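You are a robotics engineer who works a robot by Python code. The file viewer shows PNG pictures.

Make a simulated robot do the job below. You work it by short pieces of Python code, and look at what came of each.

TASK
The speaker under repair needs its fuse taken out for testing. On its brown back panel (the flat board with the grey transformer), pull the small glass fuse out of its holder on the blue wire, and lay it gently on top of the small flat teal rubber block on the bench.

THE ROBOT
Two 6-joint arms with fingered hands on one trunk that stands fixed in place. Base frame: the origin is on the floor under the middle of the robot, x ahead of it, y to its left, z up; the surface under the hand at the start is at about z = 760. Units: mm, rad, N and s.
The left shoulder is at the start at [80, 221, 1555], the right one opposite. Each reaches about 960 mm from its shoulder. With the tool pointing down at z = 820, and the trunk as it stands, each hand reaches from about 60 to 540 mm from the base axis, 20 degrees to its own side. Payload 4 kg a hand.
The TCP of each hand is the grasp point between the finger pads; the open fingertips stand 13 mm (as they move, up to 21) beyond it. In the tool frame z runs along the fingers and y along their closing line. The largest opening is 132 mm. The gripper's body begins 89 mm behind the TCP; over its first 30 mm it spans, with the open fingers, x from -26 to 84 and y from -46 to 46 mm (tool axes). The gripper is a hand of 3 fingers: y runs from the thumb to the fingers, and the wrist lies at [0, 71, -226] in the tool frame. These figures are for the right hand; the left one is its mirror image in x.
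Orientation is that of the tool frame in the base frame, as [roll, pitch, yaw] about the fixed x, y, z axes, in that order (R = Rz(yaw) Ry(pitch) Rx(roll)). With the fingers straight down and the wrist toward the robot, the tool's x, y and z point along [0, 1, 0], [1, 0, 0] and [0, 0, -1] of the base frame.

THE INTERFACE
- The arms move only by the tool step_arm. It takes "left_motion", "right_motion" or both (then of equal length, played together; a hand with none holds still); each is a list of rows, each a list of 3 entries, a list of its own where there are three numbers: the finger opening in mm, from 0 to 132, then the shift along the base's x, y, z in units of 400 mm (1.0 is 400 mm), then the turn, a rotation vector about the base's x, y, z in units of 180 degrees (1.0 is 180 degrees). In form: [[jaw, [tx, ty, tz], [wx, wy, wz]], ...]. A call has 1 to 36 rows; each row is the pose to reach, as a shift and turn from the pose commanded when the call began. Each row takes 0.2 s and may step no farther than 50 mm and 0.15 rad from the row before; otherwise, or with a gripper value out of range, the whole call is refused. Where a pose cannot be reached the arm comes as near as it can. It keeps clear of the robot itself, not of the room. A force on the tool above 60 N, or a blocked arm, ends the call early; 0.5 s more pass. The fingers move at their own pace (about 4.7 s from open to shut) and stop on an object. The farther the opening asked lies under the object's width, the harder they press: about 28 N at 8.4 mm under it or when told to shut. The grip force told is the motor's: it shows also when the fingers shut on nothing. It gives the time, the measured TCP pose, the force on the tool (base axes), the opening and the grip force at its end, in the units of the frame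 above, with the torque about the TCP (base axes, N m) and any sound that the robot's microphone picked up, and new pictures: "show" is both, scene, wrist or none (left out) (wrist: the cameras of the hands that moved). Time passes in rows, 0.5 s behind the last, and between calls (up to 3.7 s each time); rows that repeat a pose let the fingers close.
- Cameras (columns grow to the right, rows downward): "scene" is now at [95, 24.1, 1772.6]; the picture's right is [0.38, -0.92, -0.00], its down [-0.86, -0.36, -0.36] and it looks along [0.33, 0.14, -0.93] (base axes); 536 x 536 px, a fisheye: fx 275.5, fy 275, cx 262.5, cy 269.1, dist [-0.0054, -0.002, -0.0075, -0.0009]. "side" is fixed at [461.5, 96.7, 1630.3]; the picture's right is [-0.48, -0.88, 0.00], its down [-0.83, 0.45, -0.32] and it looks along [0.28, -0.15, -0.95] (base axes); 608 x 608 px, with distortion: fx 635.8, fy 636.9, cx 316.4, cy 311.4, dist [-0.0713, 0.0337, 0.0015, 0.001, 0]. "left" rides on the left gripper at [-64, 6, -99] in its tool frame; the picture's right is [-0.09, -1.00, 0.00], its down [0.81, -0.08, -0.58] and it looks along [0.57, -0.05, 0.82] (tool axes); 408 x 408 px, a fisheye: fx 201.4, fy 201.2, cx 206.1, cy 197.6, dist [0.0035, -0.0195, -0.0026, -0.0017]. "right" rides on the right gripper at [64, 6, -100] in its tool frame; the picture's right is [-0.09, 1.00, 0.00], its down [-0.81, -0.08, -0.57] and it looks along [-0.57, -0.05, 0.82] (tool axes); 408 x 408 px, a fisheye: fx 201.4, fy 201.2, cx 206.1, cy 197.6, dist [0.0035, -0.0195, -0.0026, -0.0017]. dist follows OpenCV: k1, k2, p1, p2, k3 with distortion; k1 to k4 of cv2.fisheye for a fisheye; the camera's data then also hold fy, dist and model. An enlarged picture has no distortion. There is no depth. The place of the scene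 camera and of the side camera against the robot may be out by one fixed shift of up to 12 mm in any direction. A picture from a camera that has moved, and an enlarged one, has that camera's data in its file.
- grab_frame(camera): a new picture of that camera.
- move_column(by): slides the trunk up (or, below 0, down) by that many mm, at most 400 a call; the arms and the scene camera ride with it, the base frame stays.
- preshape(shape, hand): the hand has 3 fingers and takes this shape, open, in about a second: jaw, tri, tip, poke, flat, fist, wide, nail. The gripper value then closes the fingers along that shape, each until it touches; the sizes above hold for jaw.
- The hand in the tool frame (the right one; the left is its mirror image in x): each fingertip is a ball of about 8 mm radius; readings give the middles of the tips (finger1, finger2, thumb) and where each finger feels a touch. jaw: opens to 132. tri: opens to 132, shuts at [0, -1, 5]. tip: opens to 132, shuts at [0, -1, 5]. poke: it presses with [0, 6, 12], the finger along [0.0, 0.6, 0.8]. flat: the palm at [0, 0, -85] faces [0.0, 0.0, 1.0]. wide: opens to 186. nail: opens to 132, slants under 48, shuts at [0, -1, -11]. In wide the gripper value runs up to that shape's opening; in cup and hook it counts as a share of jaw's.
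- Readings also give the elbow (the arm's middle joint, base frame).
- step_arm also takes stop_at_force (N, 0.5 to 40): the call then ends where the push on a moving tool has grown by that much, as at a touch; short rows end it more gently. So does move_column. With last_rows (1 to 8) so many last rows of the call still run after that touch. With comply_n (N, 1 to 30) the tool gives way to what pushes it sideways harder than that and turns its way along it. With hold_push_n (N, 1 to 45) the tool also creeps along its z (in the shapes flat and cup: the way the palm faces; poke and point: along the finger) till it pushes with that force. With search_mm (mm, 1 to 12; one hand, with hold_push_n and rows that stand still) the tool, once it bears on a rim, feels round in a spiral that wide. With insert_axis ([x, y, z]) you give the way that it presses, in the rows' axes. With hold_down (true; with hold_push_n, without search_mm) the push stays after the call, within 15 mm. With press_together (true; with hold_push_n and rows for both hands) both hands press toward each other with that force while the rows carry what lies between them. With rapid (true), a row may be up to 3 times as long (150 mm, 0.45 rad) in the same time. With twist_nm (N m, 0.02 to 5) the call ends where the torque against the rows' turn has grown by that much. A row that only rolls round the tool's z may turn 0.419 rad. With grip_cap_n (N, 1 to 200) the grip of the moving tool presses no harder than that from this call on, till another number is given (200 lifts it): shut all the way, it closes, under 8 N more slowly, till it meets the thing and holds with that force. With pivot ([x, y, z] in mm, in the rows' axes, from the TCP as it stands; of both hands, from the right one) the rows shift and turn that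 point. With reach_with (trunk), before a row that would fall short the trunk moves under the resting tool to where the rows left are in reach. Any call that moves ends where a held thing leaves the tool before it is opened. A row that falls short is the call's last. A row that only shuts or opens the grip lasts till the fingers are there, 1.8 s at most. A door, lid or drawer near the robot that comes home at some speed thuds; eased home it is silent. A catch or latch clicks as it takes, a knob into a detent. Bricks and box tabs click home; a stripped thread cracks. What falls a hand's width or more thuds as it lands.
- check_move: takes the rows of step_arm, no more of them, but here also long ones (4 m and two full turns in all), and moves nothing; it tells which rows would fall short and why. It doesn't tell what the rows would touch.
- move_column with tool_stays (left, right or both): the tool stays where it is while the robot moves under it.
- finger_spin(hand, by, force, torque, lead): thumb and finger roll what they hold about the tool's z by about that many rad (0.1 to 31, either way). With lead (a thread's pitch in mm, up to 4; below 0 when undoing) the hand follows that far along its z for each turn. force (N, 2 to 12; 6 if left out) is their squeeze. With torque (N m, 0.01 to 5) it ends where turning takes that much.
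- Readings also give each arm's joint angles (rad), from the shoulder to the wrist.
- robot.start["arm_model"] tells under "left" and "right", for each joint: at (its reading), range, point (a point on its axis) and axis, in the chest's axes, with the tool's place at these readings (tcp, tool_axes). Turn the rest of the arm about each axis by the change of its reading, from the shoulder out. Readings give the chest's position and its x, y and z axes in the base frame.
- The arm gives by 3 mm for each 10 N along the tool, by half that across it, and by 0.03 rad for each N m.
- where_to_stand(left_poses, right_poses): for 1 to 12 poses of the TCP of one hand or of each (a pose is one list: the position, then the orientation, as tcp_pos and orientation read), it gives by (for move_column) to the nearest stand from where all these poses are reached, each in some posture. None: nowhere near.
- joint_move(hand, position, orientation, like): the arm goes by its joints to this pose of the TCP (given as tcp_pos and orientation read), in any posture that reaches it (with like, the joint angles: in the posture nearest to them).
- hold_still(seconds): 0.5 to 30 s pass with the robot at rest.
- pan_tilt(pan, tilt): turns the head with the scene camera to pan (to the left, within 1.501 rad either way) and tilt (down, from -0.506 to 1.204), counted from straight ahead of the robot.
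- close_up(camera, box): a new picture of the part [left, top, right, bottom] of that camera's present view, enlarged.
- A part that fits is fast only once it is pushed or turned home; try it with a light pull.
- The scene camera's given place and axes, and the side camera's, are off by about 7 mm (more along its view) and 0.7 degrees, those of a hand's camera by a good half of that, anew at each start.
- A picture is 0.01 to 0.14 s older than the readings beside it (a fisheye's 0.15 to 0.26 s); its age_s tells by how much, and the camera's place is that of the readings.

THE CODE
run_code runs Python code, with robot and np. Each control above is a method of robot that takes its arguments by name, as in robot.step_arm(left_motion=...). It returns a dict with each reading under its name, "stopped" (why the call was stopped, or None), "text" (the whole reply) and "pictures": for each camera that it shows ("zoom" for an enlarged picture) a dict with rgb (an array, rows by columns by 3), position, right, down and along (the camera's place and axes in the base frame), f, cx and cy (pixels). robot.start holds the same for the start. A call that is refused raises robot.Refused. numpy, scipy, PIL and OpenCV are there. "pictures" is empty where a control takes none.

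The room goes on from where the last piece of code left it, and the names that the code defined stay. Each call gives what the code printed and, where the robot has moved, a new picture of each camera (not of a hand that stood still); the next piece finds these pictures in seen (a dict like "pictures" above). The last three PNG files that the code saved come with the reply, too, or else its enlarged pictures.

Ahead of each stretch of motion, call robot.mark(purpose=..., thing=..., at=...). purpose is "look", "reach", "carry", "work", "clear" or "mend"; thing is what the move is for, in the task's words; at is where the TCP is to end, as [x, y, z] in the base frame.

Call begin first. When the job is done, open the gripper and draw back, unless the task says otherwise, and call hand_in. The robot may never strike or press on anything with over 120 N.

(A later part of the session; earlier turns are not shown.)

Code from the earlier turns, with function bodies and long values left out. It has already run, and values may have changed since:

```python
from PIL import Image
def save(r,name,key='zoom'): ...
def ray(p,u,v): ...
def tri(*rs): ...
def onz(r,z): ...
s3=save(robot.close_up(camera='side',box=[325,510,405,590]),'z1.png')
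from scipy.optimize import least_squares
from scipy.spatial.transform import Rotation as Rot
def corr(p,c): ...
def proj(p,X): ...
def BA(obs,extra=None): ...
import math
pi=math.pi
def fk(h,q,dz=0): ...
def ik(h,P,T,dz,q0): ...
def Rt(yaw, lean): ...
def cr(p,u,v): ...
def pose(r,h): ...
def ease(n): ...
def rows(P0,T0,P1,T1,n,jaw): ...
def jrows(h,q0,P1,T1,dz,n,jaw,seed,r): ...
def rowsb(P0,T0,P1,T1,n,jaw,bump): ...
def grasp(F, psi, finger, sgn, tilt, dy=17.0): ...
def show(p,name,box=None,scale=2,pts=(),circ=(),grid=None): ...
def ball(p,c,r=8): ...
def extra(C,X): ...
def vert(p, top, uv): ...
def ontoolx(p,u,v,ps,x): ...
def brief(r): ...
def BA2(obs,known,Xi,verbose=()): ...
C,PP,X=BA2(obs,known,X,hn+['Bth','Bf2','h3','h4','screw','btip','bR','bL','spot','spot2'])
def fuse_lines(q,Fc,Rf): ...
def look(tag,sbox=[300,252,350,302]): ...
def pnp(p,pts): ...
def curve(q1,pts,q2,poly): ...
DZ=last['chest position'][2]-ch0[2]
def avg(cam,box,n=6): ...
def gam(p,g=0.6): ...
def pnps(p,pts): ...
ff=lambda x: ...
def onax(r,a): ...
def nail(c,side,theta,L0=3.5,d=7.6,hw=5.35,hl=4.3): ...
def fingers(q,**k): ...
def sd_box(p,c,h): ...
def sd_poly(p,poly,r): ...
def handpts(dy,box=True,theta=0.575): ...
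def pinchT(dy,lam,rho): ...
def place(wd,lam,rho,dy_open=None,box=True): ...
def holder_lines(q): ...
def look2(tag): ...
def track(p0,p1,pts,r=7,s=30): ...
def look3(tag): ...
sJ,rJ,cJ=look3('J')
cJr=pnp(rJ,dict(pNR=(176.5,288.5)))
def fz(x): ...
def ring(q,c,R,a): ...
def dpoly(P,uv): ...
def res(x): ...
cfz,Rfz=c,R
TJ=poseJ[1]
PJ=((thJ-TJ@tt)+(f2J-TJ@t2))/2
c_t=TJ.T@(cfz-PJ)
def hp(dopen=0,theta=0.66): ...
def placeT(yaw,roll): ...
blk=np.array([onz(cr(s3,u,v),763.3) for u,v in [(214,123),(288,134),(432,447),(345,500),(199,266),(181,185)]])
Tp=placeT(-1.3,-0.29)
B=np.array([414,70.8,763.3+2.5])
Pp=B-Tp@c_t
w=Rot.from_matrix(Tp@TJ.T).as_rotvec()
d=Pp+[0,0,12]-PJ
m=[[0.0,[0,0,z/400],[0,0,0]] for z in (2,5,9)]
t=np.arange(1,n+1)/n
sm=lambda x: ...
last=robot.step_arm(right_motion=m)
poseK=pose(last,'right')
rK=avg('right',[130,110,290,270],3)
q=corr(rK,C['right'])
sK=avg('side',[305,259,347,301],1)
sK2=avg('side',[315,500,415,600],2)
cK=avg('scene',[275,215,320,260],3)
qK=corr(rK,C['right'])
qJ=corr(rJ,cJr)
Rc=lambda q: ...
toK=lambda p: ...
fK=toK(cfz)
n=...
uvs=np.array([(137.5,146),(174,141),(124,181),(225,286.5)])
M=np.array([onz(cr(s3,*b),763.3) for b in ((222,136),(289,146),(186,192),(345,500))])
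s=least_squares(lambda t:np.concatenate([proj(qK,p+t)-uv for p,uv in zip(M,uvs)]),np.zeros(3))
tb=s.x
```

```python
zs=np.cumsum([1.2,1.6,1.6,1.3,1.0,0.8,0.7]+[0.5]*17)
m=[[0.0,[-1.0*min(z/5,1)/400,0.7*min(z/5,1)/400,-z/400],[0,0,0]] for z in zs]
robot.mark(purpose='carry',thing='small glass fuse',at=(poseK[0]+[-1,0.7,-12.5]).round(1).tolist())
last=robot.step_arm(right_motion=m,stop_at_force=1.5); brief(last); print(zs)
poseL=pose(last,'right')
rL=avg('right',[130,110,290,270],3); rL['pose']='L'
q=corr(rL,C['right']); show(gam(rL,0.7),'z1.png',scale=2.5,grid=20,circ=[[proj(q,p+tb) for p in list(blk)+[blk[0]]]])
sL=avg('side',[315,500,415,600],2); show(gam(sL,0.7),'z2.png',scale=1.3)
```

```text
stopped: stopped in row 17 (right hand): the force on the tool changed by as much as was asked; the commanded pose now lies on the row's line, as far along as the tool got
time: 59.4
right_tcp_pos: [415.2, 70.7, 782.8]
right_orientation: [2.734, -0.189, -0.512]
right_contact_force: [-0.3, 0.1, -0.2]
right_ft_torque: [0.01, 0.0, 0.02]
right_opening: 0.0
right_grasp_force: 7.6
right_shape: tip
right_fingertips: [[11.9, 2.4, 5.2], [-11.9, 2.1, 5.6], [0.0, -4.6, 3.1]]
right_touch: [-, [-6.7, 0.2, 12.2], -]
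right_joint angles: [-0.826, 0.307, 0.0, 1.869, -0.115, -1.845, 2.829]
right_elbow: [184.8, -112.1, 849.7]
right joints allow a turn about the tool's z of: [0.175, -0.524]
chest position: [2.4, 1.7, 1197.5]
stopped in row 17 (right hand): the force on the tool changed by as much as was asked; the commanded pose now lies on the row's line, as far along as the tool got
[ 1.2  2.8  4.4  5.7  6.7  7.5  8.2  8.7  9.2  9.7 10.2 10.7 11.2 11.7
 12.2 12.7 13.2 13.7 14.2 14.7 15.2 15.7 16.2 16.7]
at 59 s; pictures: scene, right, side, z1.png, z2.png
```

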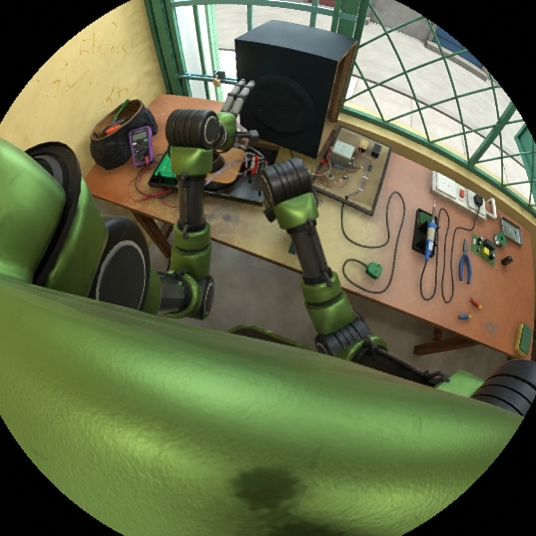

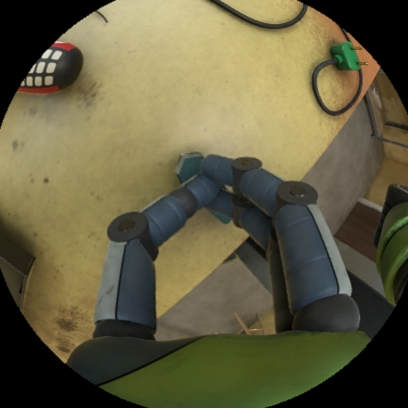

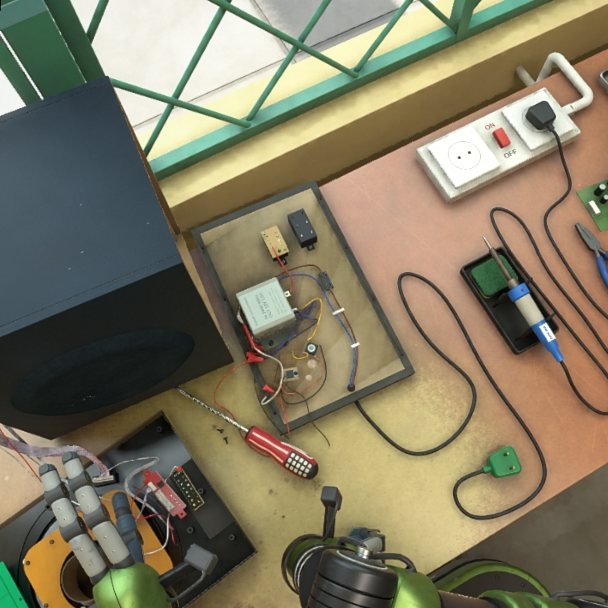

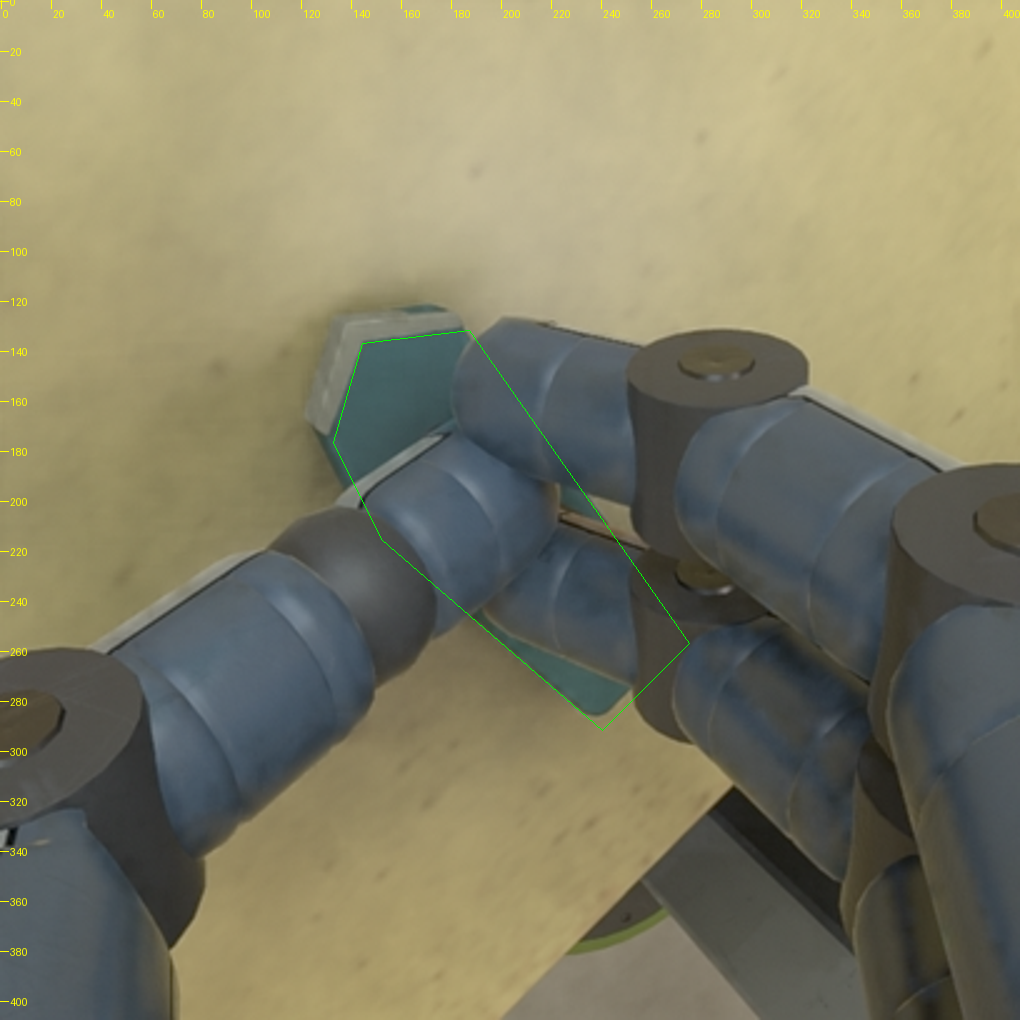

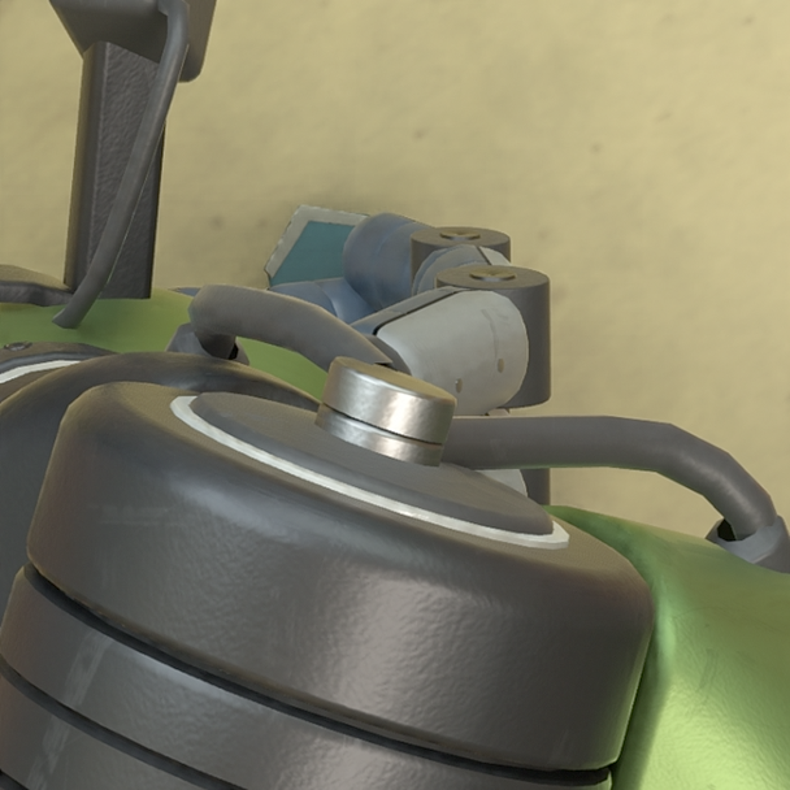

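```python
tr=track(rK,rL,dict(btip=(137.5,146),bL=(124,181),near=(225,284),s1=(84,155),s2=(179.5,82),s3=(264,69.5),s4=(371,35),s5=(350,162)),r=8,s=32); print(tr)
qL=corr(rL,C['right'])
toL=lambda p:qL['position']+Rc(qL)@(Rc(qJ).T@(p-qJ['position']))
P3={n:onz(ray(qK,*uv),763.3+tb[2]-(0 if n[0]!='s' else 7)) for n,uv in dict(btip=(137.5,146),bL=(124,181),near=(225,284),s1=(84,155),s2=(179.5,82),s3=(264,69.5),s4=(371,35),s5=(350,162)).items()}
s=least_squares(lambda t:np.concatenate([proj(qL,P3[n]+t)-tr[n][:2] for n in P3]),np.zeros(3),loss='soft_l1'); print(s.x,s.fun.round(1))
print('fuse in block frame: before',fK-tb,'now',toL(cfz)-tb-s.x,'camera moved',qL['position']-qK['position'])
```

```text
{'btip': (144.5, 136, 0.95), 'bL': (130, 174, 0.96), 'near': (237, 285, 0.99), 's1': (87, 146, 0.83), 's2': (190.5, 66, 0.8), 's3': (280, 54.5, 0.96), 's4': (393, 18, 0.97), 's5': (342, 158, 0.98)}
[3.046 0.035 0.927] [ 0.2 -0.2 -0.  -0.3 -0.4 -0.  -0.2 -0.4 -0.7  1.2 -0.1  0.3  0.2  1.1
 26.8 -2.5]
fuse in block frame: before [415.274  69.981 778.868] now [411.516  72.592 768.854] camera moved [-0.703  2.599 -9.096]
at 59 s; pictures: none, as the robot has not moved
```

```python
robot.mark(purpose='carry',thing='small glass fuse',at=(poseL[0]+[0.5,-1.5,-1.7]).round(1).tolist())
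last=robot.step_arm(right_motion=[[0.0,(np.array([0.5,-1.5,-1.7])*s/400).tolist(),[0,0,0]] for s in (0.45,0.8,1)]); brief(last)
poseM=pose(last,'right')
robot.mark(purpose='clear',thing='small glass fuse',at=(poseM[0]+[0,0,3]).round(1).tolist())
last=robot.step_arm(right_motion=[[4.0,[0,0,z/400],[0,0,0]] for z in (0.5,1.7,3.0)]); brief(last)
poseN=pose(last,'right')
rN=avg('right',[150,130,270,250],3); rN['pose']='N'; show(gam(rN,0.7),'z1.png',scale=2.5,grid=20)
sN=avg('side',[315,500,415,600],2); show(gam(sN,0.7),'z2.png',scale=1.3)
```

```text
stopped: None
time: 60.5
right_tcp_pos: [417.9, 68.8, 781.9]
right_orientation: [2.733, -0.188, -0.508]
right_contact_force: [-2.0, 1.0, 3.2]
right_ft_torque: [0.03, 0.09, -0.03]
right_opening: 0.0
right_grasp_force: 14.3
right_shape: tip
right_fingertips: [[12.4, 1.9, 4.4], [-11.6, 2.3, 3.8], [0.0, -3.6, 3.8]]
right_touch: [-, [-11.0, -0.2, 12.7], [-0.2, -1.8, 7.5]]
right_joint angles: [-0.82, 0.309, 0.0, 1.864, -0.11, -1.841, 2.826]
right_elbow: [184.8, -112.1, 849.7]
right joints allow a turn about the tool's z of: [0.175, -0.524]
chest position: [1.8, 1.8, 1197.6]
stopped: None
time: 62.6
right_tcp_pos: [417.2, 67.1, 786.2]
right_orientation: [2.733, -0.188, -0.512]
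right_contact_force: [-0.6, -2.4, 5.8]
right_ft_torque: [-0.03, 0.01, -0.02]
right_opening: 3.0
right_grasp_force: 0.0
right_shape: tip
right_fingertips: [[12.3, 10.2, 5.1], [-12.0, 10.5, 5.7], [-0.8, -10.7, 3.8]]
right_touch: [-, -, [-5.5, -10.5, 13.2]]
right_joint angles: [-0.82, 0.309, 0.0, 1.874, -0.113, -1.852, 2.822]
right_elbow: [183.5, -112.0, 850.3]
right joints allow a turn about the tool's z of: [0.175, -0.524]
chest position: [1.8, 1.3, 1197.6]
at 63 s; pictures: scene, right, side, z1.png, z2.png
```

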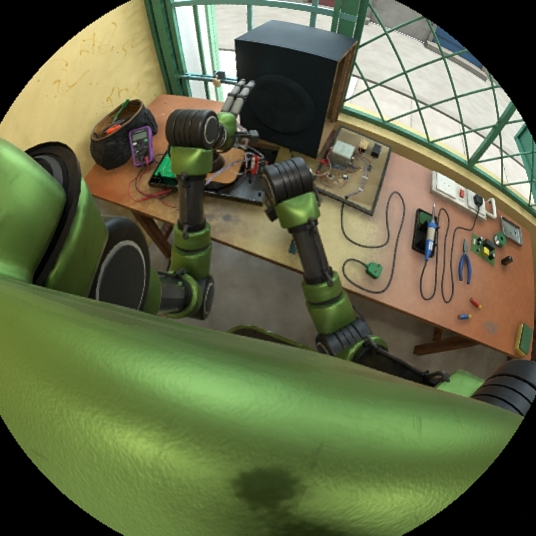

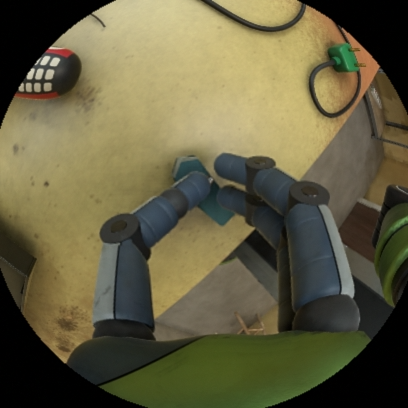

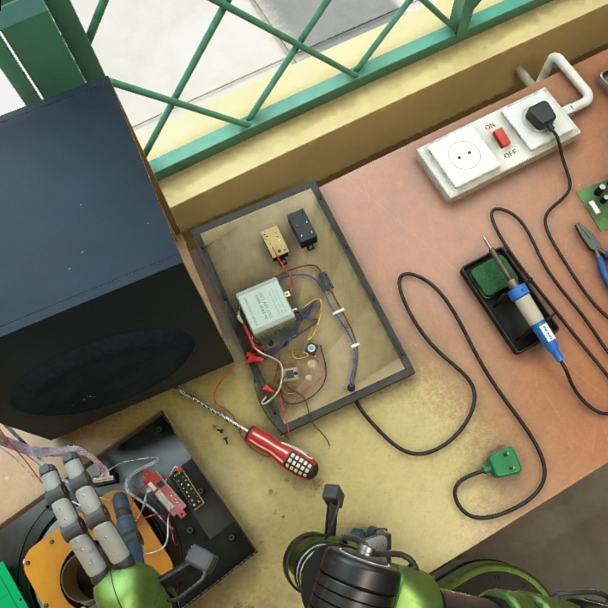

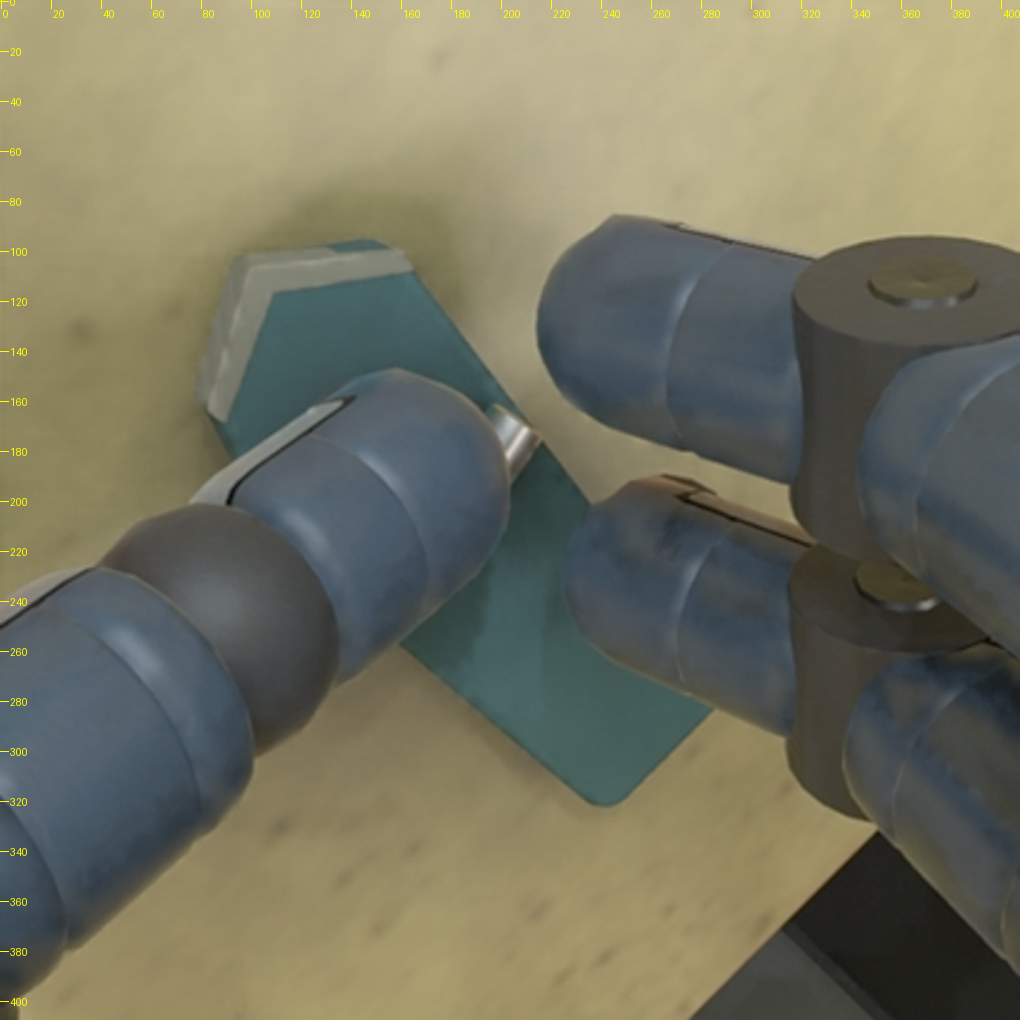

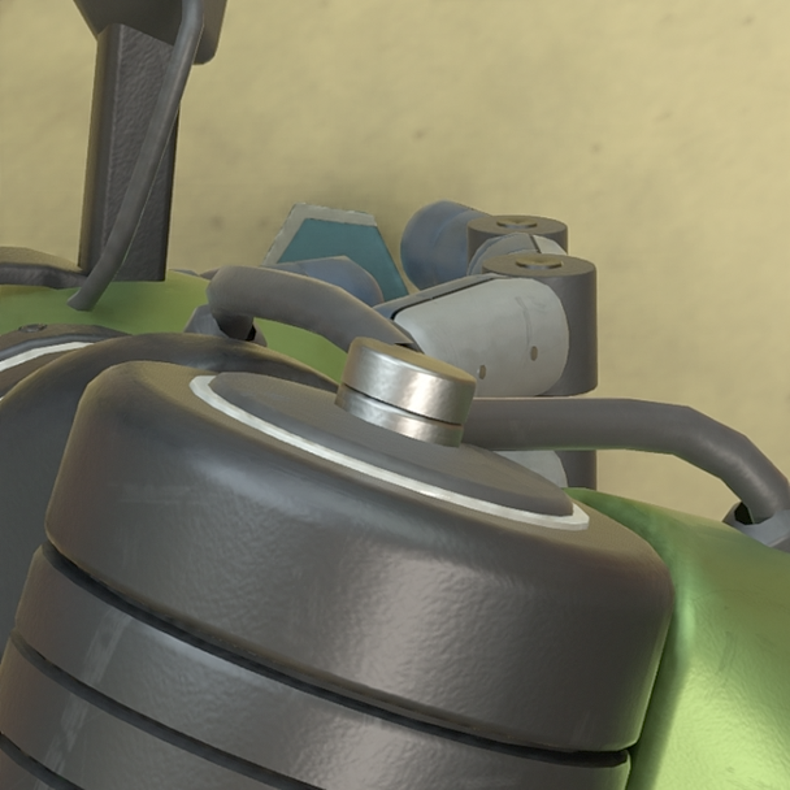

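```python
P0,T0=poseN; P1=np.array([470,-130,900.]); T1=Rt(-0.3,0.6)
print(ik('right',P1,T1,DZ,last['right_joint angles']))
w=Rot.from_matrix(T1@T0.T).as_rotvec(); d=P1-P0
m=[[4.0,[0,0,z/400],[0,0,0]] for z in (1,2.2,3.6,5.5,8.5,13)]
n=24; t=np.arange(1,n+1)/n
for i,ti in enumerate(t):
    si=sm(ti); z=13+(d[2]-13)*(0.6*ti+0.4*math.sin(ti*pi/2))
    m.append([4.0 if i<2 else 132.0,[d[0]*si/400,d[1]*si/400,z/400],(w*(0.6*si+0.4*ti)/pi).tolist()])
t=robot.check_move(right_motion=m)['text']; print(t)
if t.startswith('every row'):
    robot.mark(purpose='clear',thing='small glass fuse',at=P1.tolist())
    last=robot.step_arm(right_motion=m); brief(last)
    sE=avg('side',[325,510,405,590],2)
    Image.fromarray(np.hstack([s3['rgb'],sE['rgb']]).astype(np.uint8)).save('z1.png')
    cE_=avg('scene',[280,228,310,258],2); show(cE_,'z2.png',box=(140,140,400,400),scale=3)
```

```text
(array([-0.243, -0.008,  0.   ,  2.564,  0.337, -1.71 ,  2.087]), np.float64(5.245582137428765e-09))
right hand would fall short: row 30 (row 30: joint 3 at its end (1 is at the shoulder); short by 3.0 mm and 0.017 rad; the last pose is in reach with the trunk moved by 50.0 mm; with reach_with the robot looks for a place from which the rows are in reach)
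right fingertips at the last pose, as now bent (base frame): [[479.0, -143.0, 900.0], [461.0, -138.0, 885.0], [475.0, -121.0, 894.0]]
at 63 s; pictures: scene, side
```

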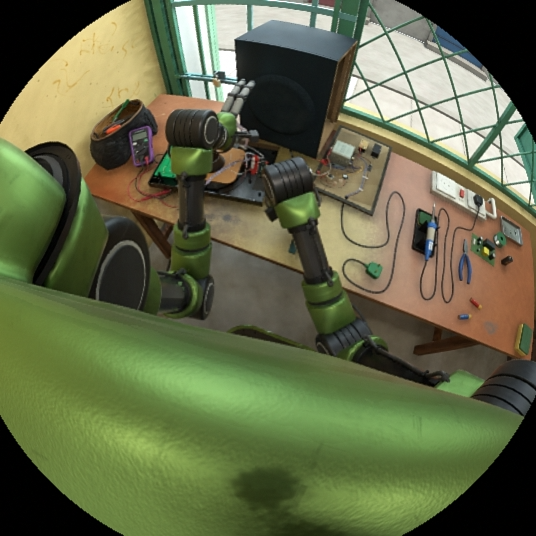

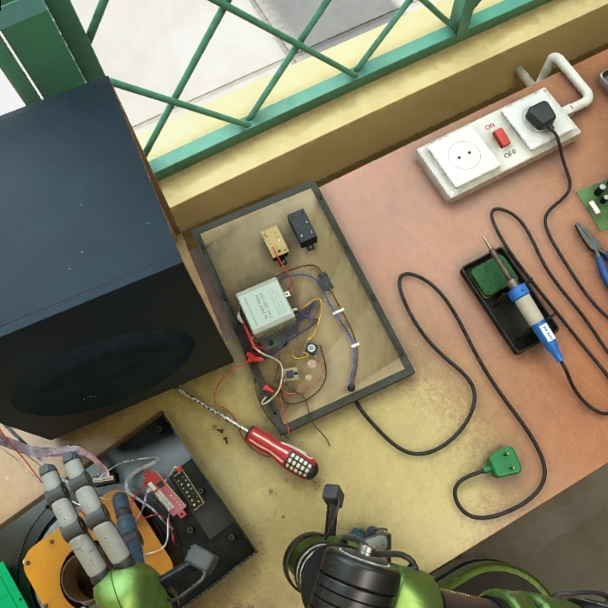

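```python
P1=np.array([500,-100,890.]); T1=Rt(-0.4,0.42)
print(ik('right',P1,T1,DZ,last['right_joint angles']))
w=Rot.from_matrix(T1@T0.T).as_rotvec(); d=P1-P0
m=[[4.0,[0,0,z/400],[0,0,0]] for z in (1,2.2,3.6,5.5,8.5,13)]
n=24
for i,ti in enumerate(np.arange(1,n+1)/n):
    si=sm(ti); z=13+(d[2]-13)*(0.6*ti+0.4*math.sin(ti*pi/2))
    m.append([4.0 if i<2 else 132.0,[d[0]*si/400,d[1]*si/400,z/400],(w*(0.6*si+0.4*ti)/pi).tolist()])
t=robot.check_move(right_motion=m)['text']; print(t)
if t.startswith('every row'):
    robot.mark(purpose='clear',thing='small glass fuse',at=P1.tolist())
    last=robot.step_arm(right_motion=m); brief(last)
    sE=avg('side',[325,510,405,590],2)
    Image.fromarray(np.hstack([s3['rgb'],sE['rgb']]).astype(np.uint8)).save('z1.png')
    cE_=avg('scene',[280,228,310,258],2); show(cE_,'z2.png',box=(140,140,400,400),scale=3)
```

```text
(array([-0.29 ,  0.165,  0.   ,  2.383,  0.309, -1.789,  2.294]), np.float64(3.8389390163590503e-13))
every row is in reach
right fingertips at the last pose, as now bent (base frame): [[508.0, -114.0, 887.0], [488.0, -107.0, 877.0], [506.0, -91.0, 884.0]]
stopped: None
time: 69.0
right_tcp_pos: [501.0, -101.5, 887.5]
right_orientation: [-3.139, -0.423, -0.406]
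right_contact_force: [0.0, -0.1, 0.7]
right_ft_torque: [0.02, 0.01, 0.0]
right_opening: 132.1
right_grasp_force: 0.2
right_shape: tip
right_fingertips: [[11.3, 74.9, 6.3], [-12.3, 73.7, 6.8], [0.2, -75.0, 3.5]]
right_joint angles: [-0.288, 0.154, 0.0, 2.391, 0.307, -1.778, 2.293]
right_elbow: [173.4, -192.8, 833.7]
right joints allow a turn about the tool's z of: [0.698, -0.349]
chest position: [2.8, 1.0, 1196.2]
at 69 s; pictures: scene, right, side, z1.png, z2.png
```

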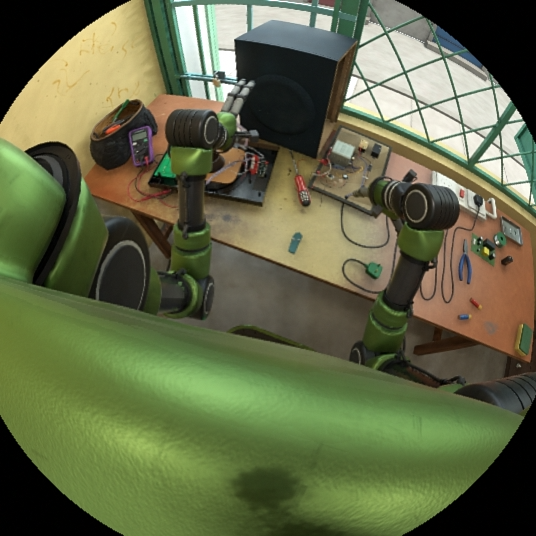

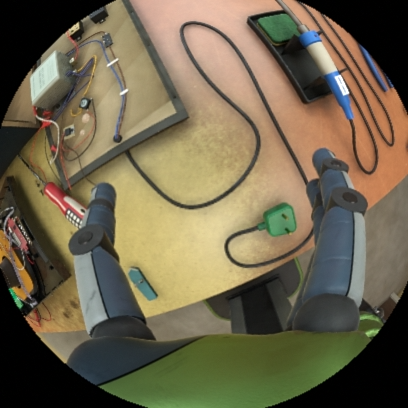

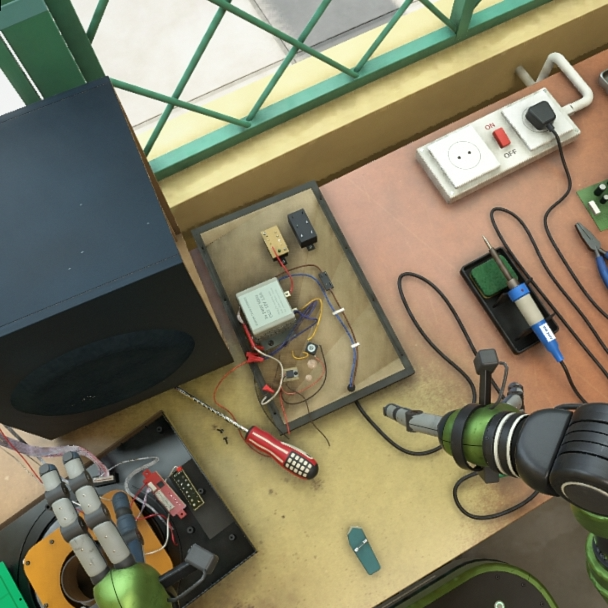

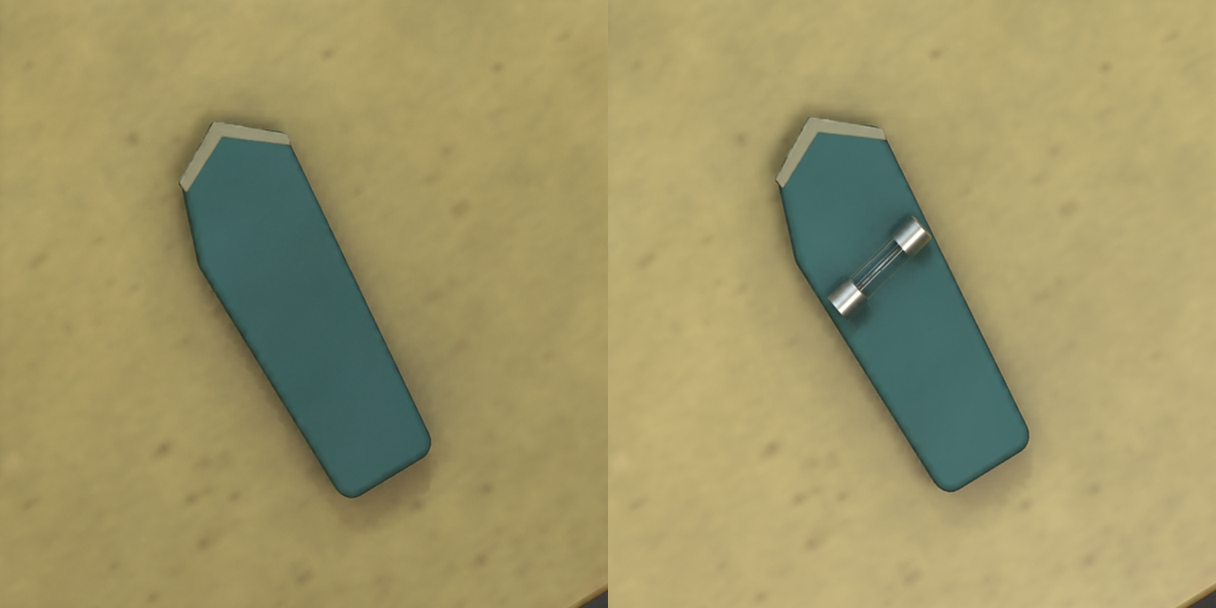

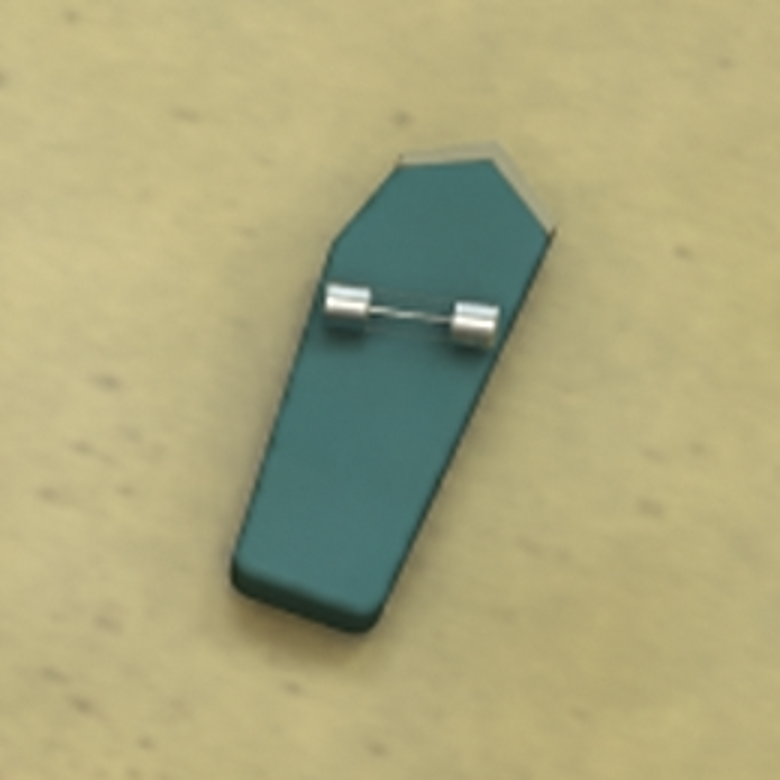

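Request:
hand_in()

```text
Handed in.
```

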